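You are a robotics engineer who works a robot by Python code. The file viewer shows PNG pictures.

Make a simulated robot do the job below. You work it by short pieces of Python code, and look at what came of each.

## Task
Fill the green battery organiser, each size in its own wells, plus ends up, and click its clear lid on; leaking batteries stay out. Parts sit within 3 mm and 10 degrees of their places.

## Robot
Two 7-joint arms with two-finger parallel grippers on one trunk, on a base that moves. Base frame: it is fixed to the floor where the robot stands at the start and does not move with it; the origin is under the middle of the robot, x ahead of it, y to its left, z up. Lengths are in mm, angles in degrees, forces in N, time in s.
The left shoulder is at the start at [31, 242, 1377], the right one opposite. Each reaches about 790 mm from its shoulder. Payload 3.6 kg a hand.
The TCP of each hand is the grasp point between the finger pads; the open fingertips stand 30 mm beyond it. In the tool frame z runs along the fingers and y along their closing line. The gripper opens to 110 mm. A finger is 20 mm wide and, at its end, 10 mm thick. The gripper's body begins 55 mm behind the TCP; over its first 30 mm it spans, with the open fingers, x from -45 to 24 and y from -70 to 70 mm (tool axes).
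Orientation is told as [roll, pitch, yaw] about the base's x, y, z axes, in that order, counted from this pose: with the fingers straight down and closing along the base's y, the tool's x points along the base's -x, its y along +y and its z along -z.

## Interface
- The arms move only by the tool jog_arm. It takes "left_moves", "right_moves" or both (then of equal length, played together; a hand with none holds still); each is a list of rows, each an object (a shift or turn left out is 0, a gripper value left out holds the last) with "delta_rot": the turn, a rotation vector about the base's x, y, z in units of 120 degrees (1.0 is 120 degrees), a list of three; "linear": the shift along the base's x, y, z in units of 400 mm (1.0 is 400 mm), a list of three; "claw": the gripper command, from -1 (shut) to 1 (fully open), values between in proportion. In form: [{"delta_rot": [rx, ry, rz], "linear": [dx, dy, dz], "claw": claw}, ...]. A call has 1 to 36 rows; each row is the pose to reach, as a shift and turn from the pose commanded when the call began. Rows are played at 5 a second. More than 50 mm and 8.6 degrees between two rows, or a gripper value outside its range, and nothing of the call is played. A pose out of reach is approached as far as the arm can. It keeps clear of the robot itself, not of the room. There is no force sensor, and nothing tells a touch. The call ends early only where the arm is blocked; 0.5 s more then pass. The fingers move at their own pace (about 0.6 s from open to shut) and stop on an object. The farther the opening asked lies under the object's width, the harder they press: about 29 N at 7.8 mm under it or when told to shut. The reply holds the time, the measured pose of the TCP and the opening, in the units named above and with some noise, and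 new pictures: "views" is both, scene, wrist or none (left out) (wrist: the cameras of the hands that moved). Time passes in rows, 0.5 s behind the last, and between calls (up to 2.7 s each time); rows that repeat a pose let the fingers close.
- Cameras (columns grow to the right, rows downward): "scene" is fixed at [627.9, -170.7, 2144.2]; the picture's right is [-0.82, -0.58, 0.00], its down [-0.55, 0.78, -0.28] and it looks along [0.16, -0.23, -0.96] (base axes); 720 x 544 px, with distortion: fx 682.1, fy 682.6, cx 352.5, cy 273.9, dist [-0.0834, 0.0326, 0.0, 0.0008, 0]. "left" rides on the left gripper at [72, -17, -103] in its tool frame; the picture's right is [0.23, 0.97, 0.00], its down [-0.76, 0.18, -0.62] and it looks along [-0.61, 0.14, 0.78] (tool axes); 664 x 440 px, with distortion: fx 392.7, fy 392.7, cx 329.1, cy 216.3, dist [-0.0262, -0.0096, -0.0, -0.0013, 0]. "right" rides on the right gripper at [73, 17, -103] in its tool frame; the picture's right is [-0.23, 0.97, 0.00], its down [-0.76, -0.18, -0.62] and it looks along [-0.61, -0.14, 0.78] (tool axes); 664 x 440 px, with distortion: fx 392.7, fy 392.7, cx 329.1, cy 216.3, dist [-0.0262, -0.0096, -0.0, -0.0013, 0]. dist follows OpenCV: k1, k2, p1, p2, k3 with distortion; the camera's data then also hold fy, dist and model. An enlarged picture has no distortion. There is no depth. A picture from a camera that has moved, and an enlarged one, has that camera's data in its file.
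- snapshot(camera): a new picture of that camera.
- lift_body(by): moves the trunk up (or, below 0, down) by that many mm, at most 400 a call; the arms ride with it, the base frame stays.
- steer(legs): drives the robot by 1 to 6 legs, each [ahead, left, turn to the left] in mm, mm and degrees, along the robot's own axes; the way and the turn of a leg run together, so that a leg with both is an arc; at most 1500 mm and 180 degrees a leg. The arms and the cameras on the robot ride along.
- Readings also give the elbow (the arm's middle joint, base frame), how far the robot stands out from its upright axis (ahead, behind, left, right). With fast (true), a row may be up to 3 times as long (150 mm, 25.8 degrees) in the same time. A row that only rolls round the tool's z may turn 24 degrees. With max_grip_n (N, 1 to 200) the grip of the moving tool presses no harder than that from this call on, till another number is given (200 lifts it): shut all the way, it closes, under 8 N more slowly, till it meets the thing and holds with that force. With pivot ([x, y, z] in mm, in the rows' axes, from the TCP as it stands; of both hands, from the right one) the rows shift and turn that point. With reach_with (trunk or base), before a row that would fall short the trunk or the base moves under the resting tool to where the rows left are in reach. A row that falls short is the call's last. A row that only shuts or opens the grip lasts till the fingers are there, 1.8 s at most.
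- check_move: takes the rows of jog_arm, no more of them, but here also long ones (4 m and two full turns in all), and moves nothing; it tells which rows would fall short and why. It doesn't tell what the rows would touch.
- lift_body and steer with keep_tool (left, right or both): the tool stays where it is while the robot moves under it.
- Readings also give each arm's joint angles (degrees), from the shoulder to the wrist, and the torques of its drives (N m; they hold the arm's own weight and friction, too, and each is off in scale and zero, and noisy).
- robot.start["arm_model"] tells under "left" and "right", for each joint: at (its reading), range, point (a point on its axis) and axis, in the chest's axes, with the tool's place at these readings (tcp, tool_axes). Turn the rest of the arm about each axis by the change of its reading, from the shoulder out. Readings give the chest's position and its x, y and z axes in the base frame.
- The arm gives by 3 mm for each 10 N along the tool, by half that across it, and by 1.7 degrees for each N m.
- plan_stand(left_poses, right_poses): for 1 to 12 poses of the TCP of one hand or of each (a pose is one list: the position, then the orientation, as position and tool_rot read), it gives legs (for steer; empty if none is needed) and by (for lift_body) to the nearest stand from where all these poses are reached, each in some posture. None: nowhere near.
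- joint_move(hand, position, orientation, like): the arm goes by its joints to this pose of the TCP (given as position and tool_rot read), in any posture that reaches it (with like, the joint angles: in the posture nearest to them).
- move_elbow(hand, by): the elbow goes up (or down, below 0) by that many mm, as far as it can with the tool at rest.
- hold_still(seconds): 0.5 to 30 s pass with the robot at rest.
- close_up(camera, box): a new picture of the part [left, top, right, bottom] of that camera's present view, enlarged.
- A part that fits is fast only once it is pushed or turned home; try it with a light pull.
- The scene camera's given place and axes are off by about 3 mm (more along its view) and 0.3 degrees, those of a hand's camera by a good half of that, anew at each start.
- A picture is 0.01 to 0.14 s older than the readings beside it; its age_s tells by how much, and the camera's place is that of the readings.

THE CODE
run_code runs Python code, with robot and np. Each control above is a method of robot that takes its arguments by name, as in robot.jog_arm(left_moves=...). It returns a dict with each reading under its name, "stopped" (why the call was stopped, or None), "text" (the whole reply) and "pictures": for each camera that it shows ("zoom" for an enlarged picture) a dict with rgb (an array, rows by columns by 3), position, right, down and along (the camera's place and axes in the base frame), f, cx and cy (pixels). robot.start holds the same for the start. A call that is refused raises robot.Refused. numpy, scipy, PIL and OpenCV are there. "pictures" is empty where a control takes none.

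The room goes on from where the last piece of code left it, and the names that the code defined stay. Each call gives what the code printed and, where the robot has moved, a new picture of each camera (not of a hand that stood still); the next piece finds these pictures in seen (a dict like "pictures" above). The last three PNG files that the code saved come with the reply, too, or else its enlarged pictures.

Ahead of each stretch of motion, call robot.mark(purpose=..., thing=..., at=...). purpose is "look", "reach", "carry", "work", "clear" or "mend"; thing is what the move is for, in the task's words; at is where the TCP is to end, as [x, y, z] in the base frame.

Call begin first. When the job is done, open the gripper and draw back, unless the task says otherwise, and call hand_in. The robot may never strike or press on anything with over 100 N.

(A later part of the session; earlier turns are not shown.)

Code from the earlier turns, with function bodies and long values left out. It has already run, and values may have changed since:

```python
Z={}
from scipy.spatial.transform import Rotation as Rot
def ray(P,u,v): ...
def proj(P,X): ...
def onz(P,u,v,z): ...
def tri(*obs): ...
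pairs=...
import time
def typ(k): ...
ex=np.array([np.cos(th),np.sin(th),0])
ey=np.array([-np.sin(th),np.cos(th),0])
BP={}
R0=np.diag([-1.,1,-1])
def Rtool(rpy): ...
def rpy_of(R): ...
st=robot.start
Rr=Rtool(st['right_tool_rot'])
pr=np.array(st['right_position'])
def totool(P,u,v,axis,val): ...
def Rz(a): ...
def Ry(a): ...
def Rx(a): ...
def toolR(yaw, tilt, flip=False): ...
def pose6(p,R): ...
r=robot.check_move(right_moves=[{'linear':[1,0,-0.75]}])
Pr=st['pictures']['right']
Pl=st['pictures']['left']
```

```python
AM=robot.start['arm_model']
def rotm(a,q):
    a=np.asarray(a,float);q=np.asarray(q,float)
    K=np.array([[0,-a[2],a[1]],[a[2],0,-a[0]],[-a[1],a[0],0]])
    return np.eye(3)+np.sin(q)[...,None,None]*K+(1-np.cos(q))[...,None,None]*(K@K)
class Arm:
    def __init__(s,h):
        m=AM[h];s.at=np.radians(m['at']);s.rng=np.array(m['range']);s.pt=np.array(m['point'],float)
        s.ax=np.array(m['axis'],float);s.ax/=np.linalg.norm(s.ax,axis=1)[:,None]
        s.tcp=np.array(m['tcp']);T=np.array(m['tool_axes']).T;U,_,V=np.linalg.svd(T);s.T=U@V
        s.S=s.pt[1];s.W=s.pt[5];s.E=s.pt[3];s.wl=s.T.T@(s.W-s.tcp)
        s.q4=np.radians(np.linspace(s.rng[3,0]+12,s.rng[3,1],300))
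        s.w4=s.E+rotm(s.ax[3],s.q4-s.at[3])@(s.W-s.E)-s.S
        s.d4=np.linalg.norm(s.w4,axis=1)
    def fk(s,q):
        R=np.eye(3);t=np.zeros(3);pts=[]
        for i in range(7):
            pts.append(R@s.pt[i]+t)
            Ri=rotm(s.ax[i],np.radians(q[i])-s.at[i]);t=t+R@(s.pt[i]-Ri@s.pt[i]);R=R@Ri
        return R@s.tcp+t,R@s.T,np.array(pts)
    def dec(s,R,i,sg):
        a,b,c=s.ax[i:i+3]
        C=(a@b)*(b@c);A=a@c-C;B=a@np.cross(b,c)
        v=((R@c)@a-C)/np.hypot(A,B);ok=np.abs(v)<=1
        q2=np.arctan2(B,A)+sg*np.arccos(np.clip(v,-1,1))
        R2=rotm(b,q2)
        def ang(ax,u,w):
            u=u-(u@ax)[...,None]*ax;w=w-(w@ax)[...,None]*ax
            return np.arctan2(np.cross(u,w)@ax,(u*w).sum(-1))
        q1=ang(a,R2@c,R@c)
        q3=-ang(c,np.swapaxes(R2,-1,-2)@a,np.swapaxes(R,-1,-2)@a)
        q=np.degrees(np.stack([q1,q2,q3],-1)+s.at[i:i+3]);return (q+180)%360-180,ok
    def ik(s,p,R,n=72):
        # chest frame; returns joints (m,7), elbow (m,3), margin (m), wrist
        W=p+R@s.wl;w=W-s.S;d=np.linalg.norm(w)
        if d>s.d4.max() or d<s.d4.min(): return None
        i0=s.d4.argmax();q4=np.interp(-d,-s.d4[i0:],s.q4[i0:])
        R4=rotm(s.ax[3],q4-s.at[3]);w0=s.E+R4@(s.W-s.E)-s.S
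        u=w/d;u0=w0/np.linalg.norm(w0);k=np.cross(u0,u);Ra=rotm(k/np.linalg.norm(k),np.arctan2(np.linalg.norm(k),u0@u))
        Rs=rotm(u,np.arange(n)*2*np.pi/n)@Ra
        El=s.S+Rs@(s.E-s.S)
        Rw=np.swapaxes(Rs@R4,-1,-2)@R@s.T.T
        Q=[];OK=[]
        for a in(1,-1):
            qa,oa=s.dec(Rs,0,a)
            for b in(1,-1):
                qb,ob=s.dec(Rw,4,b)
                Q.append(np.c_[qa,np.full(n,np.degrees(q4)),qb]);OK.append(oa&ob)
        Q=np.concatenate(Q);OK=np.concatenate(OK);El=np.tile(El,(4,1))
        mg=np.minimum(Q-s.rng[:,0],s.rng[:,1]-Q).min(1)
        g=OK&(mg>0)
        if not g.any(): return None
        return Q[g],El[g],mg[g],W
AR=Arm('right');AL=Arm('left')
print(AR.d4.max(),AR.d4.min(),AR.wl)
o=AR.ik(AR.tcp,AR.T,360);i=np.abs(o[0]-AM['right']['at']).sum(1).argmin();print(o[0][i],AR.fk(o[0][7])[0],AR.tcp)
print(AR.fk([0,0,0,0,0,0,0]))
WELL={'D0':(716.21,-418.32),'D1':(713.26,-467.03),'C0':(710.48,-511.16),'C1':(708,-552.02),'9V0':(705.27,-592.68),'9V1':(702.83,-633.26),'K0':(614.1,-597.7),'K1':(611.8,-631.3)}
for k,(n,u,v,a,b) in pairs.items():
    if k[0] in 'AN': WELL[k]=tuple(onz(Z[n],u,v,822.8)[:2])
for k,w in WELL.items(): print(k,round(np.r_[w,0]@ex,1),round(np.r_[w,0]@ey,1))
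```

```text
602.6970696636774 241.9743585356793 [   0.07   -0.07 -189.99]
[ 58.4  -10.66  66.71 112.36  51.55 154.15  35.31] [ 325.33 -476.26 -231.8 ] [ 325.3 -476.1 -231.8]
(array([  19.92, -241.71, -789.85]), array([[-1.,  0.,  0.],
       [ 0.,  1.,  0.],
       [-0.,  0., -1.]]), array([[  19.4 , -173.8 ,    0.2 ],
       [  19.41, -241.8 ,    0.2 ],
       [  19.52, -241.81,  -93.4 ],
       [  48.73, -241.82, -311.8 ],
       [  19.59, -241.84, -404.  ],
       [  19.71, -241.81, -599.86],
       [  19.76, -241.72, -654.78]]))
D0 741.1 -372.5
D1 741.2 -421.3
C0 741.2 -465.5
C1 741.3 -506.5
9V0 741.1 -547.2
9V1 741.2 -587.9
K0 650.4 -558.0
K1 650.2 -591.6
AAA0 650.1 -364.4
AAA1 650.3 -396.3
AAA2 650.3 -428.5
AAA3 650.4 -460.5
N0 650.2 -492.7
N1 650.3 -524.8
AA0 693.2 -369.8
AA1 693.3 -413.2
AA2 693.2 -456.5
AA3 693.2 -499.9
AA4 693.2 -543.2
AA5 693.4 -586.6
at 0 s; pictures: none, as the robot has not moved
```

```python
def chest(X,Y,h,lift):
    b=np.interp(-lift,[0,200,300,400,450],[11,45,90,155,195]);pit=np.interp(-lift,[0,200,300,400,450],[2,10,17,26,31])
    return np.array([X,Y,1377+lift])+Rz(h)@[b,0,0],Rz(h)@Ry(pit)
def torso_d(Pc):
    # distance of chest-frame points from a rough torso+head
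    q=np.abs(Pc-[0,0,-150])-[60,90,400]
    return np.linalg.norm(np.maximum(q,0),axis=-1)-70
def score(arm,ch,p,R,full=False):
    c,Rc=ch;o=arm.ik(Rc.T@(p-c),Rc.T@R,36)
    if o is None: return -1
    Q,El,mg,W=o
    Ew=El@Rc.T+c
    ok=(Ew[:,2]>900)|(Ew[:,0]<520)
    cl=np.minimum(np.minimum(torso_d(El),torso_d((El+W)/2)),torso_d(W))-55
    reach=(590-np.linalg.norm(W-arm.S))/2
    s=np.minimum(np.minimum(mg,cl/2),reach)*ok-(~ok)
    if full: return Q,Ew,s
    return s.max()
def pk(exx,eyy,z,tilt,flip):
    R=toolR(0,tilt,flip);return np.array([exx,eyy,z])-R[:,2]*25,R
def ins(exx,eyy,z,yaw,al,flip=True):
    R=toolR(yaw,90-al,flip);return np.array([exx,eyy,z])-R[:,2]*25,R
hard=[pk(940,-665,815,-25,True),pk(938,-582,808,-25,True),pk(940,-371,808,-25,True),ins(741,-547,842,0,25),ins(741,-588,842,0,25)]
res=[]
t0=time.time()
for arm,an in((AR,'R'),(AL,'L')):
 for lift in(-200,-300,-400):
  for h in(-60,-45,-30,-15,0,15,30,45,60):
   for X in(250,290,330):
    for Y in range(-900,0,50):
      ch=chest(X,Y,h,lift);s=99
      for p,R in hard:
          s=min(s,score(arm,ch,p,R))
          if s<0:break
      if s>0: res.append((round(s,1),an,lift,h,X,Y))
res.sort(reverse=True);print(time.time()-t0,len(res))
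for r in res[:40]:print(r)
```

```text
3.6815719604492188 37
(np.float64(8.5), 'L', -400, -60, 330, -250)
(np.float64(5.9), 'R', -200, 45, 330, -300)
(np.float64(5.4), 'L', -300, -60, 330, -350)
(np.float64(5.1), 'L', -200, -60, 290, -500)
(np.float64(4.3), 'L', -300, -45, 330, -400)
(np.float64(3.9), 'L', -200, -60, 330, -750)
(np.float64(3.2), 'R', -400, 30, 330, -150)
(np.float64(3.0), 'R', -400, 45, 330, -200)
(np.float64(2.9), 'R', -200, 60, 330, -400)
(np.float64(2.7), 'R', -200, 60, 290, -400)
(np.float64(2.7), 'L', -200, -45, 290, -600)
(np.float64(2.6), 'R', -200, 45, 290, -350)
(np.float64(2.5), 'R', -200, 30, 330, -300)
(np.float64(2.4), 'R', -400, 45, 290, -250)
(np.float64(1.9), 'R', -200, 45, 330, -350)
(np.float64(1.6), 'L', -200, -60, 290, -550)
(np.float64(1.5), 'R', -200, 60, 250, -450)
(np.float64(1.1), 'R', -200, 45, 330, -250)
(np.float64(1.0), 'L', -200, -60, 330, -700)
(np.float64(0.8), 'R', -200, 60, 330, -300)
(np.float64(0.7), 'R', -200, 45, 290, -400)
(np.float64(0.7), 'L', -200, -30, 330, -700)
(np.float64(0.7), 'L', -200, -45, 290, -650)
(np.float64(0.6), 'R', -200, 30, 330, -350)
(np.float64(0.6), 'L', -200, -30, 330, -750)
(np.float64(0.6), 'L', -200, -45, 290, -700)
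(np.float64(0.5), 'R', -200, 60, 330, -450)
(np.float64(0.5), 'R', -200, 45, 290, -450)
(np.float64(0.5), 'R', -200, 30, 330, -400)
(np.float64(0.4), 'L', -200, -45, 330, -750)
(np.float64(0.4), 'L', -200, -60, 330, -400)
(np.float64(0.4), 'L', -200, -60, 250, -600)
(np.float64(0.3), 'R', -200, 60, 330, -350)
(np.float64(0.3), 'R', -200, 60, 290, -450)
(np.float64(0.2), 'R', -200, 60, 290, -550)
(np.float64(0.1), 'L', -200, -60, 330, -650)
(np.float64(0.0), 'R', -200, 60, 290, -500)
at 0 s; pictures: none, as the robot has not moved
```

```python
def row(p0,R0_,p,R,claw=None):
    d={'linear':((np.array(p)-p0)/400).tolist(),'delta_rot':(Rot.from_matrix(R@R0_.T).as_rotvec()/np.radians(120)).tolist()}
    if claw is not None: d['claw']=float(claw)
    return d
for z in (1000,850,700):
  for x in range(330,100,-30):
    rows=[row(pr,Rr,[330,-330,z+30],Rr),row(pr,Rr,[330,-150 if z<800 else -50,z],toolR(0,0)),row(pr,Rr,[x,-150 if z<800 else -50,z],toolR(0,0))]
    t=robot.check_move(right_moves=rows)['text']
    print(z,x,t[:260])
```

```text
1000 330 right hand would fall short: row 2, 3 (row 2: joint 2, 3 at its end (1 is at the shoulder); short by 261.0 mm and 9.0 degrees; another posture of the arm reaches the last pose; with reach_with the robot looks for a place from which the rows are in reach)
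1000 300 right hand would fall short: row 2, 3 (row 2: joint 2, 3 at its end (1 is at the shoulder); short by 261.0 mm and 9.0 degrees; another posture of the arm reaches the last pose; with reach_with the robot looks for a place from which the rows are in reach)
1000 270 right hand would fall short: row 2, 3 (row 2: joint 2, 3 at its end (1 is at the shoulder); short by 261.0 mm and 9.0 degrees; another posture of the arm reaches the last pose; with reach_with the robot looks for a place from which the rows are in reach)
1000 240 right hand would fall short: row 2, 3 (row 2: joint 2, 3 at its end (1 is at the shoulder); short by 261.0 mm and 9.0 degrees; another posture of the arm reaches the last pose; with reach_with the robot looks for a place from which the rows are in reach)
1000 210 right hand would fall short: row 2, 3 (row 2: joint 2, 3 at its end (1 is at the shoulder); short by 261.0 mm and 9.0 degrees; the last pose is in reach with the trunk moved by 50.0 mm; with reach_with the robot looks for a place from which the rows are in rea
1000 180 right hand would fall short: row 2, 3 (row 2: joint 2, 3 at its end (1 is at the shoulder); short by 261.0 mm and 9.0 degrees; the last pose is in reach with the trunk moved by 100.0 mm; with reach_with the robot looks for a place from which the rows are in re
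1000 150 right hand would fall short: row 2, 3 (row 2: joint 2, 3 at its end (1 is at the shoulder); short by 261.0 mm and 9.0 degrees; the last pose is in reach with the trunk moved by 100.0 mm; with reach_with the robot looks for a place from which the rows are in re
1000 120 right hand would fall short: row 2, 3 (row 2: joint 2, 3 at its end (1 is at the shoulder); short by 261.0 mm and 9.0 degrees; no clear posture reaches the last pose from here; it does with the base 71.0 mm ahead and 71.0 to the left and the trunk moved by 150
850 330 right hand would fall short: row 2, 3 (row 2: joint 2, 3 at its end (1 is at the shoulder); short by 234.0 mm and 7.0 degrees; another posture of the arm reaches the last pose; with reach_with the robot looks for a place from which the rows are in reach)
850 300 right hand would fall short: row 2, 3 (row 2: joint 2, 3 at its end (1 is at the shoulder); short by 234.0 mm and 7.0 degrees; another posture of the arm reaches the last pose; with reach_with the robot looks for a place from which the rows are in reach)
850 270 right hand would fall short: row 2, 3 (row 2: joint 2, 3 at its end (1 is at the shoulder); short by 234.0 mm and 7.0 degrees; another posture of the arm reaches the last pose; with reach_with the robot looks for a place from which the rows are in reach)
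850 240 right hand would fall short: row 2, 3 (row 2: joint 2, 3 at its end (1 is at the shoulder); short by 234.0 mm and 7.0 degrees; another posture of the arm reaches the last pose; with reach_with the robot looks for a place from which the rows are in reach)
850 210 right hand would fall short: row 2, 3 (row 2: joint 2, 3 at its end (1 is at the shoulder); short by 234.0 mm and 7.0 degrees; another posture of the arm reaches the last pose; with reach_with the robot looks for a place from which the rows are in reach)
850 180 right hand would fall short: row 2, 3 (row 2: joint 2, 3 at its end (1 is at the shoulder); short by 234.0 mm and 7.0 degrees; another posture of the arm reaches the last pose; with reach_with the robot looks for a place from which the rows are in reach)
850 150 right hand would fall short: row 2, 3 (row 2: joint 2, 3 at its end (1 is at the shoulder); short by 234.0 mm and 7.0 degrees; another posture of the arm reaches the last pose; with reach_with the robot looks for a place from which the rows are in reach)
850 120 right hand would fall short: row 2, 3 (row 2: joint 2, 3 at its end (1 is at the shoulder); short by 234.0 mm and 7.0 degrees; no clear posture reaches the last pose from here; it does with the base 0.0 mm ahead and 100.0 to the left; it does with the tool tur
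700 330 right hand would fall short: row 2, 3 (row 2: the arm would meet the robot's body; short by 22.0 mm and 1.0 degrees; another posture of the arm reaches the last pose; with reach_with the robot looks for a place from which the rows are in reach)
700 300 right hand would fall short: row 2, 3 (row 2: the arm would meet the robot's body; short by 22.0 mm and 1.0 degrees; another posture of the arm reaches the last pose; with reach_with the robot looks for a place from which the rows are in reach)
700 270 right hand would fall short: row 2, 3 (row 2: the arm would meet the robot's body; short by 22.0 mm and 1.0 degrees; another posture of the arm reaches the last pose; with reach_with the robot looks for a place from which the rows are in reach)
700 240 right hand would fall short: row 2, 3 (row 2: the arm would meet the robot's body; short by 22.0 mm and 1.0 degrees; another posture of the arm reaches the last pose; with reach_with the robot looks for a place from which the rows are in reach)
700 210 right hand would fall short: row 2, 3 (row 2: the arm would meet the robot's body; short by 22.0 mm and 1.0 degrees; another posture of the arm reaches the last pose; with reach_with the robot looks for a place from which the rows are in reach)
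700 180 right hand would fall short: row 2, 3 (row 2: the arm would meet the robot's body; short by 22.0 mm and 1.0 degrees; another posture of the arm reaches the last pose; with reach_with the robot looks for a place from which the rows are in reach)
700 150 right hand would fall short: row 2, 3 (row 2: the arm would meet the robot's body; short by 22.0 mm and 1.0 degrees; another posture of the arm reaches the last pose; with reach_with the robot looks for a place from which the rows are in reach)
700 120 right hand would fall short: row 2, 3 (row 2: the arm would meet the robot's body; short by 22.0 mm and 1.0 degrees; the last pose is in reach with the trunk moved by -100.0 mm; with reach_with the robot looks for a place from which the rows are in reach)
at 0 s; pictures: scene
```

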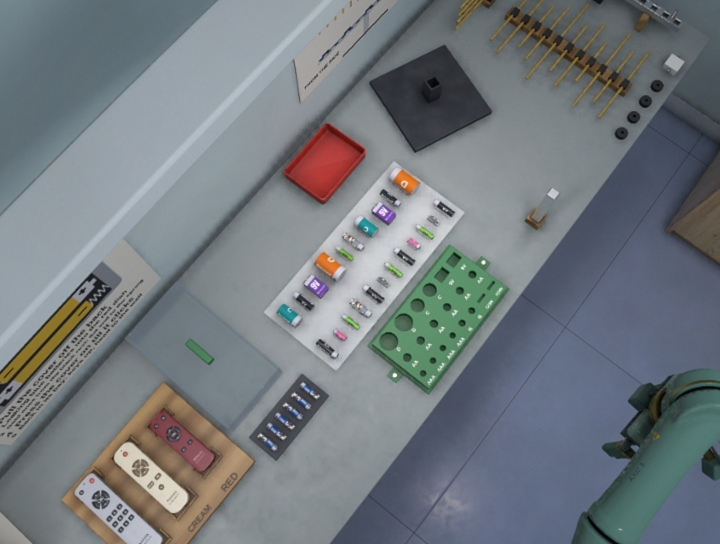

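```python
def need(arm,ch,al=25):
    must=[pk(940,-665,815,-al,True),pk(938,-582,808,-al,True),pk(940,-371,808,-al,True),ins(741,-547,842,0,al),ins(741,-588,842,0,al),
      pk(840,-672,808,-al,True),pk(840,-325,808,-al,True),pk(910,-290,812,30,True),pk(812,-286,808,30,True),pk(910,-618,808,30,True)]
    s=99
    for p,R in must:
        s=min(s,score(arm,ch,p,R))
        if s<0:return s,None
    ys=[]
    for w in((741,-372),(741,-506),(693,-370),(693,-587),(650,-364),(650,-525)):
        sc={y:score(arm,ch,*ins(*w,842,y,30)) for y in(-90,-60,-30,0,30,60,90)}
        s=min(s,max(sc.values()));ys.append([y for y in sc if sc[y]>3])
        if s<0:return s,None
    return s,ys
res=[];t0=time.time()
for arm,an in((AR,'R'),(AL,'L')):
 for lift in(-100,-150,-200,-250,-300,-350,-400):
  for h in(-60,-45,-30,-15,0,15,30,45,60):
   for X in(290,330,370,410,450):
    for Y in range(-1000,0,50):
      if np.hypot(X-682,Y+441)<330: continue
      s,ys=need(arm,chest(X,Y,h,lift))
      if s>0: res.append((round(float(s),1),an,lift,h,X,Y,ys))
res.sort(reverse=True);print(time.time()-t0,len(res))
for X in(290,330,370,410,450):
    for r in [r for r in res if r[4]==X][:8]:print(r)
```

```text
31.23038363456726 143
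(9.6, 'R', -150, 60, 290, -450, [[-90, -60, -30, 0, 30, 60, 90], [-90, -60, -30, 0, 30, 60, 90], [-90, -60, -30, 0, 30, 60, 90], [-90, -60, -30, 0, 30, 60, 90], [-90, -60, -30, 60, 90], [-90, -60, 30, 60, 90]])
(8.9, 'L', -150, -60, 290, -600, [[-90, -60, -30, 0, 30, 60, 90], [-90, -60, -30, 0, 30, 60, 90], [-90, -60, -30, 0, 30, 60, 90], [-90, -60, -30, 30, 60, 90], [-90, -60, -30, 0, 30, 60, 90], [-90, -60, -30, 60, 90]])
(5.6, 'L', -150, -60, 290, -550, [[-90, -60, -30, 0, 30, 60, 90], [-90, -60, -30, 0, 30, 60, 90], [-90, -60, -30, 0, 30, 60, 90], [-90, -60, -30, 30, 60, 90], [-90, -60, -30, 0, 60, 90], [-90, -60, -30, 60, 90]])
(5.1, 'L', -200, -60, 290, -500, [[-90, -60, 60, 90], [-90, -60, 30, 60, 90], [-90, -60, -30, 90], [-90, 30, 60, 90], [-90, -60, -30, 90], [-90, 30, 60, 90]])
(4.9, 'R', -150, 60, 290, -400, [[-90, -60, -30, 0, 30, 60, 90], [-90, -60, -30, 0, 30, 60, 90], [-90, -60, -30, 30, 60, 90], [-90, -60, -30, 0, 30, 60, 90], [-90, -60, -30, 60, 90], [-90, -60, 30, 60, 90]])
(2.7, 'R', -200, 60, 290, -400, [[-90, -60, -30, 60, 90], [-90, -60, 30, 60, 90], [-90, -60, -30, 90], [-90, 0, 30, 60, 90], [-90, -60, -30, 90], [-90, 30, 60, 90]])
(2.7, 'L', -200, -45, 290, -600, [[-90, -60, -30, 60, 90], [-90, -60, 30, 60, 90], [-90, -60, -30, 90], [-90, 30, 60, 90], [-90, -60, -30, 90], [-90, 60, 90]])
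(2.6, 'R', -200, 45, 290, -350, [[-90, -60, -30, 60, 90], [-90, -60, 30, 60, 90], [-90, -60, -30, 90], [-90, 30, 60, 90], [-90, -60, 90], [-90, 30, 60, 90]])
(12.0, 'R', -150, 45, 330, -350, [[-90, -60, -30, 30, 60, 90], [-90, -60, -30, 0, 30, 60, 90], [-90, -60, -30, 30, 60, 90], [-90, -60, -30, 0, 30, 60, 90], [-90, -60, 60, 90], [-90, 30, 60, 90]])
(11.4, 'R', -150, 60, 330, -400, [[-90, -60, -30, 30, 60, 90], [-90, -60, -30, 0, 30, 60, 90], [-90, -60, -30, 60, 90], [-90, -60, -30, 0, 30, 60, 90], [-90, -60, -30, 60, 90], [-90, 30, 60, 90]])
(10.7, 'R', -150, 45, 330, -400, [[-90, -60, -30, 30, 60, 90], [-90, -60, -30, 0, 30, 60, 90], [-90, -60, -30, 60, 90], [-90, -60, 0, 30, 60, 90], [-90, -60, -30, 60, 90], [-90, -60, 30, 60, 90]])
(10.6, 'R', -100, 60, 330, -400, [[-90, -60, -30, 30, 60, 90], [-90, -60, -30, 0, 30, 60, 90], [-90, -60, -30, 60, 90], [-90, -60, -30, 0, 30, 60, 90], [-90, -60, -30, 60, 90], [-90, 30, 60, 90]])
(10.3, 'R', -100, 60, 330, -450, [[-90, -60, -30, 0, 30, 60, 90], [-90, -60, -30, 0, 30, 60, 90], [-90, -60, -30, 60, 90], [-90, -60, 0, 30, 60, 90], [-90, -60, -30, 60, 90], [-90, -60, 30, 60, 90]])
(10.3, 'R', -150, 60, 330, -450, [[-90, -60, -30, 0, 30, 60, 90], [-90, -60, -30, 0, 30, 60, 90], [-90, -60, -30, 60, 90], [-90, -60, 0, 30, 60, 90], [-90, -60, -30, 60, 90], [-90, -60, 30, 60, 90]])
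(9.6, 'R', -150, 60, 330, -350, [[-90, -60, -30, 30, 60, 90], [-90, -60, -30, 0, 30, 60, 90], [-90, -60, 30, 60, 90], [-90, -60, -30, 0, 30, 60, 90], [-90, -60, 60, 90], [-90, 30, 60, 90]])
(8.3, 'L', -150, -45, 330, -700, [[-90, -60, -30, 0, 30, 60, 90], [-90, -60, -30, 0, 30, 60, 90], [-90, -60, -30, 0, 30, 60, 90], [-90, -60, -30, 60, 90], [-90, -60, -30, 0, 30, 60, 90], [-90, -60, -30, 90]])
(12.3, 'R', -150, 45, 370, -300, [[-90, -60, 30, 60, 90], [-90, -60, -30, 0, 30, 60, 90], [-90, -60, 30, 60, 90], [-90, -60, -30, 0, 30, 60, 90], [-90, -60, 60, 90], [-90, 0, 30, 60, 90]])
(11.5, 'R', -150, 30, 370, -300, [[-90, -60, -30, 30, 60, 90], [-90, -60, 0, 30, 60, 90], [-90, -60, 30, 60, 90], [-90, -60, -30, 0, 30, 60, 90], [-90, -60, 60, 90], [-90, 0, 30, 60, 90]])
(11.4, 'L', -150, -45, 370, -750, [[-90, -60, -30, 0, 30, 60, 90], [-90, -60, -30, 0, 30, 60, 90], [-90, -60, -30, 0, 30, 60, 90], [-90, -60, -30, 90], [-90, -60, -30, 0, 30, 60, 90], [-90, -60, -30, 0, 90]])
(9.3, 'L', -150, -60, 370, -750, [[-90, -60, -30, 0, 30, 60, 90], [-90, -60, -30, 0, 30, 60, 90], [-90, -60, -30, 0, 30, 60, 90], [-90, -60, -30, 90], [-90, -60, -30, 0, 30, 60, 90], [-90, -60, -30, 0, 90]])
(7.7, 'R', -150, 45, 370, -250, [[-90, -60, 30, 60, 90], [-90, -60, -30, 0, 30, 60, 90], [-90, -60, 30, 60, 90], [-90, -60, -30, 0, 30, 60, 90], [-90, 30, 60, 90], [-90, 0, 30, 60, 90]])
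(7.6, 'R', -100, 45, 370, -300, [[-90, -60, 30, 60, 90], [-90, -60, -30, 0, 30, 60, 90], [-90, -60, 30, 60, 90], [-90, -60, -30, 0, 30, 60, 90], [-90, -60, 60, 90], [-90, 0, 30, 60, 90]])
(7.1, 'L', -150, -30, 370, -750, [[-90, -60, -30, 0, 30, 60, 90], [-90, -60, -30, 0, 30, 60, 90], [-90, -60, -30, 0, 30, 60, 90], [-90, -60, -30, 60, 90], [-90, -60, -30, 0, 30, 60, 90], [-90, -60, -30, 0, 90]])
(5.7, 'R', -100, 60, 370, -300, [[-90, -60, 30, 60, 90], [-90, -60, -30, 0, 30, 60, 90], [-90, -60, 30, 60, 90], [-90, -60, -30, 0, 30, 60, 90], [-90, 60, 90], [-90, 0, 30, 60, 90]])
(12.4, 'R', -150, 30, 410, -250, [[-90, -60, 30, 60, 90], [-90, -60, -30, 0, 30, 60, 90], [-90, 30, 60, 90], [-90, -60, -30, 0, 30, 60, 90], [-90, 60, 90], [-90, 0, 30, 60, 90]])
(12.0, 'L', -150, -45, 410, -800, [[-90, -60, -30, 0, 30, 60, 90], [-90, -60, -30, 0, 30, 60, 90], [-90, -60, -30, 0, 30, 60, 90], [-90, -60, -30, 90], [-90, -60, -30, 0, 30, 60, 90], [-90, -60, -30, 0, 90]])
(11.8, 'R', -100, 45, 410, -250, [[-90, -60, 30, 60, 90], [-90, -60, -30, 0, 30, 60, 90], [-90, 30, 60, 90], [-90, -60, -30, 0, 30, 60, 90], [-90, 60, 90], [-90, 0, 30, 60, 90]])
(11.3, 'L', -150, -30, 410, -800, [[-60, -30, 0, 30, 60, 90], [-90, -60, -30, 0, 30, 60, 90], [-90, -60, -30, 0, 30, 60, 90], [-90, -60, -30, 0, 90], [-90, -60, -30, 0, 30, 60, 90], [-90, -60, -30, 0, 90]])
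(8.9, 'L', -150, -60, 410, -800, [[-30, 0, 30, 60, 90], [-90, -60, -30, 0, 30, 60, 90], [-30, 0, 30, 60, 90], [-90, -60, -30, 90], [-30, 0, 30, 60, 90], [-90, -60, -30, 0, 90]])
(7.6, 'R', -150, 30, 410, -200, [[-90, -60, 0, 30, 60, 90], [-90, -60, -30, 0, 30, 60, 90], [-90, 30, 60, 90], [-90, -60, -30, 0, 30, 60, 90], [-90, 30, 60, 90], [-90, -30, 0, 30, 60, 90]])
(6.6, 'L', -100, -45, 410, -800, [[-60, -30, 0, 30, 60, 90], [-90, -60, -30, 0, 30, 60, 90], [-60, -30, 0, 30, 60, 90], [-90, -60, -30, 90], [-60, -30, 0, 30, 60, 90], [-90, -60, -30, 0, 90]])
(6.6, 'L', -200, -45, 410, -850, [[-60, -30, 0, 30, 60, 90], [-90, -60, -30, 0], [-60, -30, 0, 30, 60, 90], [-90, -60, -30, 0], [-60, -30, 0, 30, 60, 90], [-90, -60, -30, 0, 30]])
(12.1, 'L', -150, -30, 450, -850, [[-90, -60, -30, 0, 30, 60, 90], [-90, -60, -30, 0, 30, 60, 90], [-90, -60, -30, 0, 30, 60, 90], [-90, -60, -30, 0, 90], [-90, -60, -30, 0, 30, 60, 90], [-90, -60, -30, 0, 30, 90]])
(11.2, 'R', -150, 15, 450, -200, [[-90, 30, 60, 90], [-90, -60, -30, 0, 30, 60, 90], [-90, 30, 60, 90], [-90, -60, -30, 0, 30, 60, 90], [-90, 30, 60, 90], [-90, -30, 0, 30, 60, 90]])
(10.4, 'R', -100, 30, 450, -200, [[-90, 30, 60, 90], [-90, -60, -30, 0, 30, 60, 90], [-90, 30, 60, 90], [-90, -60, -30, 0, 30, 60, 90], [30, 60, 90], [-90, -30, 0, 30, 60, 90]])
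(10.2, 'R', -100, 45, 450, -200, [[-90, 30, 60, 90], [-90, -60, -30, 0, 30, 60, 90], [-90, 30, 60, 90], [-90, -60, -30, 0, 30, 60, 90], [30, 60, 90], [-90, 0, 30, 60, 90]])
(10.0, 'L', -150, -45, 450, -850, [[-60, -30, 0, 30, 60, 90], [-90, -60, -30, 0, 30, 60, 90], [-60, -30, 0, 30, 60, 90], [-90, -60, -30, 0, 90], [-30, 0, 30, 60, 90], [-90, -60, -30, 0, 90]])
(8.3, 'L', -100, -30, 450, -800, [[-90, -60, -30, 0, 30, 60, 90], [-90, -60, -30, 0, 30, 60, 90], [-90, -60, -30, 0, 30, 60, 90], [-90, -60, -30, 90], [-90, -60, -30, 0, 30, 60, 90], [-90, -60, -30, 0]])
(8.3, 'L', -150, -30, 450, -800, [[-90, -60, -30, 0, 30, 60, 90], [-90, -60, -30, 0, 30, 60, 90], [-90, -60, -30, 0, 30, 60, 90], [-90, -60, -30, 90], [-90, -60, -30, 0, 30, 60, 90], [-90, -60, -30, 0]])
(7.3, 'L', -150, -15, 450, -800, [[-90, -60, -30, 0, 30, 60, 90], [-90, -60, -30, 0, 30, 60, 90], [-90, -60, -30, 0, 30, 60, 90], [-90, -60, -30, 90], [-90, -60, -30, 0, 30, 60, 90], [-90, -60, -30, 0]])
at 0 s; pictures: none, as the robot has not moved
```

```python
from scipy.spatial.transform import Slerp
def interp(a,b,n):
    (p0,Ra),(p1,Rb)=a,b
    s=Slerp([0,1],Rot.from_matrix([Ra,Rb]))
    return [(p0+(p1-p0)*t,s(t).as_matrix()) for t in np.linspace(0,1,n+1)[1:]]
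def post(arm,ch,p,R,n=72):
    c,Rc=ch;o=arm.ik(Rc.T@(p-c),Rc.T@R,n)
    if o is None: return None
    Q,El,mg,W=o
    Ew=El@Rc.T+c
    ok=(Ew[:,2]>920)|(Ew[:,0]<520)
    cl=np.minimum(np.minimum(torso_d(El),torso_d((El+W)/2)),torso_d(W))-55
    s=np.minimum(np.minimum(mg,cl/2),(600-np.linalg.norm(W-arm.S))/2)
    g=ok&(s>0)
    if not g.any(): return None
    return Q[g],Ew[g],s[g]
def chain(arm,ch,path,step=22,q0=None):
    L=[post(arm,ch,*x) for x in path]
    if any(l is None for l in L): return -1,[i for i,l in enumerate(L) if l is None]
    val=L[0][2].copy();cost=-0.0*val
    if q0 is not None: val=np.where(np.abs(L[0][0]-q0).max(1)<step,val,-1)
    bp=[]
    for a,b in zip(L[:-1],L[1:]):
        D=np.abs(a[0][:,None]-b[0][None]);okk=D.max(2)<step
        v=np.where(okk,np.minimum(val[:,None],b[2][None]),-1)
        cc=cost[:,None]+(D**2).sum(2)
        j=(np.minimum(v,12)*1e5-cc).argmax(0);bp.append(j);ii=np.arange(len(j));val=v[j,ii];cost=cc[j,ii]
    i=(np.minimum(val,12)*1e5-cost).argmax();best=val[i];idx=[i]
    for j in bp[::-1]: idx.append(j[idx[-1]])
    idx=idx[::-1]
    return best,[(L[k][0][i],L[k][1][i],L[k][2][i]) for k,i in enumerate(idx)]
def up(x,d): return (x[0]+[0,0,d],x[1])
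def trans(a,b,n=16): return [a]+interp(a,up(a,70),2)+interp(up(a,70),up(b,50),n)+interp(up(b,50),b,2)
for stand in[(330,-370,45,-150),(310,-420,60,-150)]:
  ch=chest(*stand)
  for nm,a,b in[('9Va',pk(938,-582,808,-27,True),ins(741,-588,842,0,27)),('9Vb',pk(938,-371,808,-27,True),ins(741,-547,842,0,27)),('AAA',pk(840,-359,808,-30,True),ins(650,-364,842,0,30)),('AAA60',pk(840,-359,808,-30,True),ins(650,-364,842,60,30)),('AA',pk(840,-672,808,-30,True),ins(693,-587,842,0,30))]:
    s,o=chain(AR,ch,trans(a,b));print(stand,nm,s)
    if s>0:
        for q,e,m in o[::5]:print('   ',q.round(0),e.round(0),round(m))
    elif isinstance(o[0],int): print(o)
```

```text
(330, -370, 45, -150) 9Va -1
[13, 14, 15, 16, 17]
(330, -370, 45, -150) 9Vb -1
[12, 13, 14, 15, 16, 17, 18]
(330, -370, 45, -150) AAA -1
[11, 12, 13, 14, 15, 16, 17, 18, 19, 20]
(330, -370, 45, -150) AAA60 -1
[11, 12, 13, 14, 15, 16, 17, 18]
(330, -370, 45, -150) AA -1
[11, 12, 13, 14, 15, 16, 17]
(310, -420, 60, -150) 9Va -1
[13, 14, 15, 16, 17]
(310, -420, 60, -150) 9Vb -1
[12, 13, 14, 15, 16, 17, 18]
(310, -420, 60, -150) AAA -1
[10, 11, 12, 13, 14, 15, 16, 17, 18, 19, 20]
(310, -420, 60, -150) AAA60 -1
[10, 11, 12, 13, 14, 15, 16, 17, 18]
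(310, -420, 60, -150) AA -1
[11, 12, 13, 14, 15, 16, 17]
at 0 s; pictures: none, as the robot has not moved
```

```python
def carry(a,b,zc,n=16):
    ga=a[0]+a[1][:,2]*25;gb=b[0]+b[1][:,2]*25
    s=Slerp([0,1],Rot.from_matrix([a[1],b[1]]))
    out=[a,up(a,30)]
    for t in np.linspace(0,1,n+1):
        R=s(min(1,t*1.2)).as_matrix();g=ga+(gb-ga)*t**1.5
        g[2]=np.interp(t,[0,.3,1],[ga[2]+55,zc,zc])
        out.append((g-R[:,2]*25,R))
    out+=interp(out[-1],b,2)
    return out
def tests(al=26):
    return {'A':[(pk(938,-582,808,-al,True),[ins(741,-588,842,0,al)],875),(pk(938,-371,808,-al,True),[ins(741,-547,842,0,al)],875),(pk(940,-665,815,-al,True),[ins(741,-421,850,y,al) for y in(0,20)],885)],
     'B':[(pk(840,-359,808,-25,True),[ins(650,-364,840,y,25) for y in(0,30,60)],915),(pk(840,-605,808,-25,True),[ins(650,-460,840,y,25) for y in(0,30,60)],915),(pk(840,-672,808,-25,True),[ins(693,-587,842,y,25) for y in(0,30)],920),(pk(940,-332,808,-20,True),[ins(693,-413,842,y,20) for y in(0,30)],920)]}
TT=tests()
def ev(ch,L):
    s=99;ys=[]
    for a,bs,zc in L:
        if score(AR,ch,*a)<0: return -1,None
    for a,bs,zc in L:
        v=[chain(AR,ch,carry(a,b,zc))[0] for b in bs];s=min(s,max(v));ys.append([round(float(x)) for x in v])
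        if s<0:return -1,None
    return s,ys
res=[];t0=time.time()
for h in(30,45,60,75):
  for X in(300,330,360):
    for Y in range(-500,-200,50):
      if np.hypot(X-682,Y+441)<330: continue
      o=[]
      for ph in'AB':
          v={l:ev(chest(X,Y,h,l),TT[ph]) for l in((-150,-100,-50) if ph=='A' else(-100,-50,0))}
          l=max(v,key=lambda l:v[l][0]);o.append((round(float(v[l][0]),1),l,v[l][1]))
          if v[l][0]<0:break
      if min(x[0] for x in o)>0: res.append((min(x[0] for x in o),h,X,Y,o))
res.sort(key=lambda r:-r[0]);print(time.time()-t0)
for r in res[:25]:print(r)
```

```text
13.479238748550415
(3.7, 45, 360, -350, [(3.7, -100, [[4], [7], [-1, 9]]), (6.3, -50, [[-1, -1, 7], [-1, -1, 9], [10, 2], [-1, 6]])])
(1.8, 60, 330, -400, [(1.8, -100, [[11], [7], [-1, 2]]), (1.8, -50, [[-1, -1, 7], [-1, -1, 2], [10, -1], [-1, 2]])])
(1.1, 30, 360, -300, [(1.1, -150, [[6], [1], [-1, 1]]), (1.6, -100, [[-1, -1, 2], [-1, 0, 12], [3, 10], [-1, 4]])])
(0.7, 60, 300, -450, [(0.7, -150, [[2], [1], [-1, 1]]), (1.1, -100, [[-1, -1, 1], [-1, -1, 6], [-1, 6], [-1, 3]])])
(0.6, 60, 360, -350, [(4.4, -100, [[13], [4], [-1, 12]]), (0.6, 0, [[-1, -1, 13], [-1, -1, 2], [1, -1], [-1, 2]])])
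(0.5, 45, 330, -300, [(0.5, -150, [[3], [1], [1, 2]]), (5.2, -50, [[-1, 3, 6], [-1, 15, 9], [10, 7], [-1, 5]])])
(0.2, 60, 300, -400, [(0.2, -150, [[5], [0], [-1, 1]]), (0.3, -100, [[-1, -1, 0], [-1, -1, 12], [3, 2], [-1, 3]])])
at 0 s; pictures: none, as the robot has not moved
```

```python
ch=chest(350,-350,45,-90)
for nm,(a,b,zc) in {'9Va':(TT['A'][0][0],TT['A'][0][1][0],875),'9Vb':(TT['A'][1][0],TT['A'][1][1][0],875),'Da20':(TT['A'][2][0],TT['A'][2][1][1],885),'AAA60':(TT['B'][0][0],TT['B'][0][1][2],915),'AA0':(TT['B'][2][0],TT['B'][2][1][0],920)}.items():
    s,o=chain(AR,ch,carry(a,b,zc));print(nm,s)
    if s>0:
        for q,e,m in o[::4]:print('   ',q.round(0),e.round(0),round(m))
    elif isinstance(o[0],int): print(o)
for nm,x in {'pick':TT['B'][0][0],'ins0':TT['B'][0][1][0],'ins60':TT['B'][0][1][2],'9v':TT['A'][1][1][0]}.items():
    c,Rc=ch;o=AR.ik(Rc.T@(x[0]-c),Rc.T@x[1],18);print(nm)
    for q,e,m in zip(*o[:3]): print('  ',q.round(0),(Rc@e+c).round(0),round(m),round(float(torso_d(e))))
```

```text
9Va 5.780239384837415
    [  12.   52.   -0.   52.  104. -122. -124.] [ 764. -627. 1099.] 18
    [ -16.   56.   21.   86.  104. -117. -111.] [ 716. -701. 1123.] 47
    [ -44.   43.   36.  117.   70.  -88. -111.] [ 609. -754. 1128.] 22
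    [ -57.   25.   27.  131.   14.  -56. -104.] [ 487. -756. 1136.] 9
    [-57.  -8.  24. 124. -60. -18. -83.] [ 344. -652. 1119.] 9
    [-58. -11.  21. 117. -97. -18. -49.] [ 331. -638. 1122.] 8
9Vb 10.218638077844673
    [  40.   42.  -34.   50.  108. -116. -105.] [ 803. -518. 1098.] 15
    [  23.   50.  -18.   85.  103. -120.  -86.] [ 781. -592. 1097.] 44
    [ -6.  59.  -9. 118.  69. -99. -74.] [ 737. -680. 1118.] 26
    [-30.  62. -18. 134.  19. -95. -48.] [ 697. -727. 1142.] 10
    [ -44.   51.  -28.  127.  -26. -102.  -29.] [ 616. -754. 1130.] 17
    [ -40.   53.  -43.  119.  -26. -111.  -13.] [ 630. -748. 1127.] 25
Da20 8.770618059625292
    [  10.   55.    7.   41.  100. -121. -138.] [ 766. -642. 1113.] 9
    [ -23.   55.   34.   79.  105. -119. -126.] [ 698. -718. 1128.] 43
    [ -46.   39.   45.  114.   79.  -85. -133.] [ 584. -757. 1126.] 20
    [ -55.   21.   31.  131.   31.  -47. -134.] [ 475. -746. 1124.] 11
    [ -54.   -1.   13.  129.  -45.  -16. -110.] [ 374. -670. 1103.] 12
    [-51.  -3.   2. 122. -74. -22. -85.] [ 371. -652. 1090.] 11
AAA60 -1
[11]
AA0 3.719755073288468
    [ 71.  29. 131.  77. -74. -82. 141.] [ 836. -446. 1157.] 16
    [ 87.  26. 123. 104. -66. -76. 116.] [ 852. -412. 1231.] 24
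    [111.  39. 127. 132. -32. -69.  60.] [ 863. -479. 1329.] 12
    [ 149.   79.  110.  140.   -8. -101.   15.] [ 792. -690. 1305.] 4
    [ 150.  107.  107.  132.    1. -149.   26.] [ 714. -737. 1183.] 12
    [ 160.  121.  101.  116.   -2. -143.   22.] [ 678. -721. 1116.] 10
pick
   [ 45. -17.  72.  83.  78. 138. -69.] [ 652. -301. 1054.] 6 134
   [ 58. -19.  91.  83.  74. 119. -64.] [ 674. -267. 1100.] 4 163
   [ 71. -16. 111.  83.  69. 100. -59.] [ 706. -251. 1150.] 7 194
   [ 83. -10. 129.  83.  61.  83. -52.] [ 743. -256. 1198.] 13 222
   [ 91.  -0. 145.  83.  51.  66. -43.] [ 782. -280. 1238.] 2 249
   [  79.   57. -123.   83.  -81.   62.   38.] [ 855. -539. 1217.] 24 355
   [  56.   60.  -87.   83. -104.   78.   37.] [ 833. -573. 1171.] 60 353
   [  33.   56.  -52.   83. -125.   96.   31.] [ 801. -589. 1122.] 39 336
   [  20.   46.  -27.   83. -148.  114.   19.] [ 763. -584. 1073.] 16 303
   [ 15.  21.   7.  83. 150. 154. -25.] [ 690. -519. 1005.] 10 206
   [ 34. -11.  54.  83.  79. 159. -75.] [ 642. -350. 1019.] 5 116
   [  45.  -17.   72.   83.    3. -138. -144.] [ 652. -301. 1054.] 6 134
   [  58.  -19.   91.   83.  -25. -119. -164.] [ 674. -267. 1100.] 4 163
   [  79.   57. -123.   83.  133.  -62. -108.] [ 855. -539. 1217.] 24 355
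   [ 56.  60. -87.  83. 121. -78. -98.] [ 833. -573. 1171.] 43 353
   [ 33.  56. -52.  83. 113. -96. -91.] [ 801. -589. 1122.] 51 336
   [  20.   46.  -27.   83.  107. -114.  -86.] [ 763. -584. 1073.] 50 303
   [  15.   34.   -8.   83.  103. -133.  -81.] [ 725. -560. 1033.] 31 258
   [  15.   21.    7.   83.  101. -154.  -75.] [ 690. -519. 1005.] 10 206
   [  34.  -11.   54.   83.   39. -159. -115.] [ 642. -350. 1019.] 5 116
ins0
   [-11.  25. -68. 111.  60. 140.  55.] [ 579. -616. 1000.] 24 190
   [-25.  17. -50. 111.  65. 114.  66.] [ 503. -637. 1014.] 33 154
   [-36.   5. -36. 111.  65.  91.  75.] [ 427. -632. 1037.] 28 115
   [-44.  -8. -24. 111.  62.  69.  83.] [ 359. -601. 1066.] 15 79
   [ -11.   25.  -68.  111.  -12. -140.  -17.] [ 579. -616. 1000.] 24 190
   [ -25.   17.  -50.  111.  -40. -114.  -39.] [ 503. -637. 1014.] 33 154
   [-36.   5. -36. 111. -61. -91. -52.] [ 427. -632. 1037.] 28 115
   [-44.  -8. -24. 111. -80. -69. -58.] [ 359. -601. 1066.] 15 79
ins60
   [166. 120. 108. 119.  77.  70.  96.] [ 697. -707. 1112.] 4 337
   [142. 130. 139. 119.  75.  49. 101.] [ 621. -744. 1117.] 8 312
   [166. 120. 108. 119. -64. -70. -46.] [ 697. -707. 1112.] 4 337
   [142. 130. 139. 119. -79. -49. -53.] [ 621. -744. 1117.] 8 312
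   [  41.   49. -142.  119.   75.  115.   86.] [ 788. -570. 1095.] 5 315
   [  19.   59. -112.  119.   77.   92.   91.] [ 755. -646. 1104.] 25 336
   [-14.  60. -72. 119.  77.  70.  96.] [ 697. -707. 1112.] 25 337
   [-38.  50. -41. 119.  75.  49. 101.] [ 621. -744. 1117.] 25 312
   [-50.  36. -22. 119.  68.  28. 112.] [ 538. -753. 1118.] 16 273
   [-55.  20.  -8. 119.  27.  11. 153.] [ 456. -734. 1116.] 11 224
   [ -56.    4.    3.  119.  -66.   19. -126.] [ 386. -687. 1110.] 10 167
   [ -53.  -13.   15.  119.  -92.   38. -118.] [ 336. -620. 1102.] 10 104
   [  41.   49. -142.  119.  -28. -115.  -17.] [ 788. -570. 1095.] 5 315
   [  19.   59. -112.  119.  -48.  -92.  -34.] [ 755. -646. 1104.] 25 336
   [-14.  60. -72. 119. -64. -70. -46.] [ 697. -707. 1112.] 25 337
   [-38.  50. -41. 119. -79. -49. -53.] [ 621. -744. 1117.] 25 312
   [-50.  36. -22. 119. -98. -28. -54.] [ 538. -753. 1118.] 16 273
   [ -55.   20.   -8.  119. -148.  -11.  -21.] [ 456. -734. 1116.] 11 224
   [-56.   4.   3. 119. 124. -19.  63.] [ 386. -687. 1110.] 10 167
   [-53. -13.  15. 119. 107. -38.  82.] [ 336. -620. 1102.] 10 104
9v
   [159. 120. 113. 119.  80. 128.  92.] [ 687. -720. 1122.] 11 340
   [136. 130. 143. 119.  83. 105.  96.] [ 610. -754. 1129.] 4 313
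   [ 159.  120.  113.  119.   -8. -128.    4.] [ 687. -720. 1122.] 11 340
   [ 136.  130.  143.  119.  -31. -105.  -18.] [ 610. -754. 1129.] 4 313
   [  13.   61. -108.  119.   74.  154.   85.] [ 748. -662. 1111.] 10 342
   [-21.  60. -67. 119.  80. 128.  92.] [ 687. -720. 1122.] 25 340
   [-44.  50. -37. 119.  83. 105.  96.] [ 610. -754. 1129.] 22 313
   [-54.  35. -18. 119.  84.  83.  98.] [ 525. -760. 1131.] 12 274
   [-58.  19.  -5. 119.  85.  62. 100.] [ 444. -737. 1128.] 8 225
   [-58.   2.   6. 119.  85.  41. 102.] [ 375. -688. 1121.] 8 168
   [-55. -14.  17. 119.  82.  21. 107.] [ 328. -619. 1111.] 9 105
   [  13.   61. -108.  119.   25. -155.   36.] [ 748. -662. 1111.] 9 342
   [ -21.   60.  -67.  119.   -8. -128.    4.] [ 687. -720. 1122.] 25 340
   [ -44.   50.  -37.  119.  -31. -105.  -18.] [ 610. -754. 1129.] 22 313
   [-54.  35. -18. 119. -47. -83. -34.] [ 525. -760. 1131.] 12 274
   [-58.  19.  -5. 119. -61. -62. -47.] [ 444. -737. 1128.] 8 225
   [-58.   2.   6. 119. -74. -41. -57.] [ 375. -688. 1121.] 8 168
   [-55. -14.  17. 119. -88. -21. -63.] [ 328. -619. 1111.] 9 105
at 0 s; pictures: none, as the robot has not moved
```

```python
al=26
TT={'A':[(pk(938,-582,808,-al,True),[ins(741,-588,842,0,al)],872),(pk(938,-371,808,-al,True),[ins(741,-547,842,0,al)],872),(pk(940,-665,815,-al,True),[ins(741,-421,850,y,al) for y in(0,15)],880),(pk(940,-535,812,-al,True),[ins(741,-506,842,y,al) for y in(0,15)],875)],
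     'B':[(pk(840,-359,808,-22,True),[ins(650,-364,840,y,22) for y in(0,30,60,80)],912),(pk(840,-605,808,-22,True),[ins(650,-460,840,y,22) for y in(0,30,60,80)],905),(pk(840,-672,808,-22,True),[ins(693,-587,842,y,22) for y in(0,30)],905),(pk(840,-535,808,-22,True),[ins(693,-500,842,y,22) for y in(0,30,45)],905),(pk(940,-332,808,-18,True),[ins(693,-413,842,y,18) for y in(0,30,45)],918)]}
res=[];t0=time.time()
for h in(20,30,40,50):
  for X in(340,360,380,400):
    for Y in range(-360,-199,40):
      if np.hypot(X-682,Y+441)<330: continue
      o=[]
      for ph in'AB':
          v={l:ev(chest(X,Y,h,l),TT[ph]) for l in((-130,-100,-70) if ph=='A' else(-80,-50,-20))}
          l=max(v,key=lambda l:v[l][0]);o.append((round(float(v[l][0]),1),l,v[l][1]))
          if v[l][0]<0:break
      if min(x[0] for x in o)>0: res.append((min(x[0] for x in o),h,X,Y,round(np.hypot(X-682,Y+441)),o))
res.sort(key=lambda r:-r[0]);print(time.time()-t0)
for r in res[:25]:print(r)
```

```text
35.948861837387085
(6.3, 50, 360, -320, 344, [(6.3, -100, [[11], [6], [-1, 12], [8, 11]]), (11.0, -50, [[-1, -1, 6, 11], [-1, 14, 4, 11], [13, 22], [2, 12, 5], [-1, 9, 11]])])
(5.8, 40, 360, -320, 344, [(5.8, -100, [[6], [9], [-1, 8], [9, 5]]), (8.0, -80, [[-1, -1, 3, 8], [-1, -1, 8, 12], [10, 16], [1, 1, 8], [-1, 6, 8]])])
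(5.7, 40, 340, -360, 351, [(5.7, -100, [[10], [6], [-1, 6], [10, 11]]), (7.5, -80, [[-1, -1, 6, 9], [-1, -1, 10, 14], [7, 12], [-1, 4, 8], [-1, 7, 7]])])
(4.6, 40, 340, -320, 363, [(4.6, -130, [[10], [5], [0, 6], [5, 4]]), (7.7, -80, [[-1, -1, 5, 11], [-1, -1, 10, 12], [-1, 8], [3, 2, 10], [-1, 8, 10]])])
(3.7, 50, 340, -360, 351, [(3.7, -100, [[4], [8], [-1, 10], [8, 5]]), (7.5, -80, [[-1, -1, 2, 8], [-1, 6, 4, 12], [9, 0], [-1, -1, 9], [-1, 6, 8]])])
(3.3, 30, 380, -280, 342, [(3.3, -130, [[3], [4], [-1, 6], [4, 2]]), (9.2, -80, [[-1, -1, 4, 10], [-1, 1, 12, 14], [1, 11], [2, 4, 12], [-1, 7, 9]])])
(3.1, 40, 360, -280, 360, [(3.1, -130, [[8], [3], [5, 7], [5, 6]]), (9.5, -50, [[-1, 1, 9, 12], [-1, 1, 10, 13], [4, 9], [4, 5, 10], [-1, 12, 14]])])
(2.2, 50, 360, -360, 332, [(2.2, -70, [[2], [13], [-1, 3], [11, 4]]), (5.2, -20, [[-1, -1, 13, 12], [-1, -1, 6, 12], [-1, 5], [-1, 2, 5], [-1, 2, 10]])])
(2.1, 30, 400, -240, 346, [(2.1, -130, [[5], [2], [5, 6], [2, 4]]), (12.4, -50, [[-1, 4, 8, 13], [-1, 3, 13, 13], [-1, 13], [9, 8, 12], [-1, 11, 13]])])
(0.9, 40, 380, -280, 342, [(0.9, -130, [[10], [1], [0, 7], [3, 7]]), (10.8, -20, [[-1, -1, 13, 12], [-1, 1, 11, 13], [20, 25], [3, 4, 11], [-1, 13, 13]])])
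(0.5, 40, 400, -240, 346, [(0.5, -100, [[12], [0], [8, 8], [-1, 2]]), (9.7, -20, [[-1, 4, 12, 12], [-1, 2, 10, 9], [-1, 11], [-1, 5, 10], [-1, 14, 17]])])
at 0 s; pictures: none, as the robot has not moved
```

```python
def C_(exx,eyy,z,s,al,w,zg,yaws,zc):
    a=pk(exx,eyy,z,-al,True) if s>0 else pk(exx,eyy,z,al,False)
    return (a,[ins(*w,zg,y,al) for y in yaws],zc)
TT={'V':[C_(938,-371,808,1,26,(741,-547),842,(0,),872),C_(938,-582,808,1,26,(741,-588),842,(0,),872)],
 'A':[C_(940,-665,815,1,26,(741,-421),850,(30,60,80),880),C_(940,-535,812,1,26,(741,-506),842,(30,60,80),875),C_(912,-420,815,-1,30,(741,-372),850,(30,60,80),880),C_(914,-290,812,-1,30,(741,-465),842,(30,60,80),915)],
 'B':[C_(940,-332,808,1,20,(693,-413),842,(30,50),918),C_(840,-359,808,1,25,(650,-364),840,(45,70),912),C_(840,-605,808,1,25,(650,-460),840,(45,70),905),C_(840,-672,808,1,25,(693,-587),842,(30,50),905),C_(840,-535,808,1,25,(693,-500),842,(30,50),905),C_(812,-286,808,-1,25,(693,-370),842,(30,50),890),C_(912,-618,808,-1,25,(693,-543),842,(30,50),905)]}
res=[];t0=time.time()
for h in(20,35,50):
  for X in(290,320,350):
    for Y in range(-420,-250,40):
      if np.hypot(X-682,Y+441)<330: continue
      o=[]
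      for ph in'VAB':
          v={l:ev(chest(X,Y,h,l),TT[ph]) for l in(-200,-160,-120,-80)}
          l=max(v,key=lambda l:v[l][0]);o.append((round(float(v[l][0]),1),l,v[l][1]))
      res.append((sum(x[0] for x in o),h,X,Y,round(np.hypot(X-682,Y+441)),o))
res.sort(key=lambda r:-r[0]);print(time.time()-t0)
for r in res[:16]:print(r)
```

```text
75.57239532470703
(27.099999999999998, 35, 350, -300, 361, [(6.8, -120, [[7], [7]]), (12.2, -160, [[1, 10, 12], [8, 12, 13], [-1, 4, 12], [-1, 6, 16]]), (8.1, -80, [[8, 8], [2, 8], [6, 13], [11, 14], [4, 12], [-1, 13], [8, 12]])])
(23.6, 50, 320, -340, 376, [(4.4, -120, [[6], [4]]), (12.4, -160, [[2, 11, 13], [6, 12, 13], [-1, 4, 12], [-1, 7, 16]]), (6.8, -80, [[7, 7], [1, 7], [2, 9], [13, 10], [8, 8], [-1, 12], [12, 8]])])
(23.3, 50, 320, -380, 367, [(6.0, -120, [[6], [6]]), (10.3, -120, [[9, 10, 10], [3, 13, 12], [-1, 11, 17], [-1, 10, 13]]), (7.0, -80, [[8, 8], [2, 7], [3, 9], [10, 24], [2, 7], [-1, 13], [3, 8]])])
(23.200000000000003, 50, 320, -300, 388, [(7.4, -120, [[7], [10]]), (8.9, -200, [[-1, 10, 12], [3, 12, 18], [-1, 1, 9], [-1, 6, 14]]), (6.9, -80, [[7, 4], [-1, 8], [19, 10], [7, 12], [5, 8], [4, 10], [15, 10]])])
(20.6, 50, 350, -380, 338, [(4.4, -80, [[12], [4]]), (12.9, -120, [[6, 13, 13], [1, 12, 13], [-1, 8, 14], [-1, 6, 14]]), (3.3, -80, [[-1, 7], [-1, 3], [-1, 6], [-1, 5], [-1, 7], [-1, 10], [-1, 4]])])
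(20.299999999999997, 50, 350, -420, 333, [(9.1, -80, [[9], [9]]), (12.2, -80, [[10, 13, 13], [7, 12, 12], [-1, 16, 14], [-1, 12, 14]]), (-1.0, -200, None)])
(19.8, 50, 320, -420, 363, [(7.2, -120, [[8], [7]]), (12.5, -120, [[9, 12, 12], [6, 13, 12], [-1, 10, 16], [-1, 6, 14]]), (0.1, -120, [[-1, 3], [-1, 0], [-1, 8], [6, 5], [-1, 1], [-1, 7], [4, 5]])])
(19.8, 50, 350, -340, 347, [(3.3, -80, [[11], [3]]), (13.3, -120, [[10, 12, 13], [11, 13, 14], [-1, 10, 15], [-1, 8, 15]]), (3.2, -80, [[4, 2], [-1, 3], [-1, 6], [-1, 7], [-1, 4], [-1, 7], [-1, 5]])])
(19.5, 35, 350, -260, 378, [(4.4, -120, [[8], [4]]), (7.3, -200, [[-1, 7, 7], [7, 12, 12], [-1, 0, 9], [-1, 5, 14]]), (7.8, -80, [[8, 8], [2, 9], [18, 13], [12, 13], [8, 13], [9, 13], [10, 13]])])
(18.2, 35, 350, -340, 347, [(7.6, -120, [[8], [9]]), (10.1, -160, [[0, 7, 12], [2, 12, 13], [-1, 3, 10], [-1, 2, 11]]), (0.5, -120, [[1, 4], [-1, 0], [2, 12], [6, 12], [-1, 4], [-1, 6], [5, 12]])])
(14.0, 50, 350, -260, 378, [(2.4, -80, [[13], [2]]), (7.5, -160, [[1, 7, 7], [3, 13, 12], [1, 9, 9], [-1, 7, 10]]), (4.1, -80, [[-1, 4], [-1, 5], [-1, 7], [4, 12], [-1, 21], [-1, 5], [1, 13]])])
(13.200000000000001, 35, 350, -380, 338, [(-1.0, -200, None), (12.9, -120, [[9, 12, 13], [10, 12, 13], [-1, 11, 17], [-1, 6, 14]]), (1.3, -120, [[-1, 4], [-1, 1], [-1, 7], [5, 12], [-1, 1], [-1, 8], [4, 11]])])
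(12.6, 50, 290, -380, 397, [(1.8, -160, [[2], [5]]), (7.3, -200, [[-1, 3, 12], [0, 12, 12], [-1, -1, 7], [-1, 1, 11]]), (3.5, -120, [[3, 5], [-1, 4], [6, 11], [3, 10], [2, 8], [-1, 8], [3, 9]])])
(12.4, 50, 290, -420, 393, [(1.9, -160, [[2], [3]]), (11.5, -160, [[1, 8, 11], [4, 13, 13], [-1, 5, 13], [-1, 2, 12]]), (-1.0, -200, None)])
(12.3, 50, 350, -300, 361, [(0.1, -120, [[4], [0]]), (8.4, -120, [[4, 8, 8], [15, 13, 16], [6, 13, 14], [0, 10, 15]]), (3.8, -80, [[4, -1], [-1, 5], [-1, 7], [2, 9], [-1, 5], [-1, 6], [13, 14]])])
(11.3, 50, 290, -340, 405, [(2.1, -160, [[2], [6]]), (7.0, -200, [[-1, 7, 7], [5, 13, 17], [-1, 0, 10], [-1, 5, 16]]), (2.2, -120, [[2, 2], [-1, 4], [1, 11], [6, 11], [3, 9], [-1, 9], [3, 10]])])
at 0 s; pictures: none, as the robot has not moved
```

```python
def show(r):
    print({k:(np.round(v,1).tolist() if not isinstance(v,str) and v is not None and k!='chest axes' else v) for k,v in r.items() if k not in('pictures','text','right_joint torques','left_joint torques') and not k.startswith('left')})
robot.mark(purpose='reach',thing='batteries on the mat',at=[868,-508,1016])
r=robot.lift_body(by=-120);show(r)
t=np.radians(38.4);V=np.array([[np.sin(t)/t,-(1-np.cos(t))/t],[(1-np.cos(t))/t,np.sin(t)/t]])
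a=np.linalg.solve(V,[215,-335]);print(a)
r=robot.steer(legs=[[float(a[0]),float(a[1]),38.4]]);show(r);print(r['text'])
LAST=r
```

```text
{'stopped': None, 'clock': 2.0, 'right_position': [329.6, -475.2, 1016.2], 'right_tool_rot': [0.0, 0.0, -9.4], 'right_opening': 110.1, 'right_joint angles': [63.6, -11.5, 70.0, 116.4, 51.9, 150.4, 33.0], 'right_elbow': [323.3, -205.4, 1102.9], 'trunk travel left (down, up)': [-371.0, 392.0], 'robot x, y, heading': [0.6, 1.1, -0.1], 'stands out': [509.0, 290.0, 590.0, 547.0], 'chest position': [32.2, -0.3, 1257.4], 'chest axes': [[0.9959, 0.0, -0.091], [0.0, 1.0, 0.0], [0.091, 0.0, 0.9959]]}
[  94.63 -394.41]
{'stopped': None, 'clock': 4.7, 'right_position': [774.8, -503.4, 1015.4], 'right_tool_rot': [0.1, 0.0, 29.6], 'right_opening': 110.1, 'right_joint angles': [63.6, -11.5, 70.0, 116.4, 52.0, 150.4, 33.1], 'right_elbow': [598.5, -299.7, 1101.3], 'trunk travel left (down, up)': [-371.0, 392.0], 'robot x, y, heading': [218.1, -343.1, 39.2], 'stands out': [510.0, 292.0, 591.0, 546.0], 'chest position': [244.9, -320.2, 1257.7], 'chest axes': [[0.7732, 0.6275, -0.0918], [-0.6302, 0.7764, -0.0007], [0.0709, 0.0584, 0.9958]]}
clock: 4.7
left_position: [308.6, 269.3, 1109.8]
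left_tool_rot: [0.0, 0.2, 39.1]
left_opening: 109.9
left_joint angles: [88.9, 69.2, -73.9, 97.1, 132.9, -125.1, 71.4]
left_joint torques: [10.83, 0.34, 3.78, 0.79, 0.13, -0.06, 0.0]
left_elbow: [36.2, 182.2, 1245.7]
right_position: [774.8, -503.4, 1015.4]
right_tool_rot: [0.1, 0.0, 29.6]
right_opening: 110.1
right_joint angles: [63.6, -11.5, 70.0, 116.4, 52.0, 150.4, 33.1]
right_joint torques: [9.02, 2.35, -6.63, 1.94, -0.04, -0.12, 0.11]
right_elbow: [598.5, -299.7, 1101.3]
trunk travel left (down, up): [-371.0, 392.0]
robot x, y, heading: [218.1, -343.1, 39.2]
stands out: [510.0, 292.0, 591.0, 546.0]
chest position: [244.9, -320.2, 1257.7]
chest axes: [[0.7732, 0.6275, -0.0918], [-0.6302, 0.7764, -0.0007], [0.0709, 0.0584, 0.9958]]
at 5 s; pictures: scene, right, left
```

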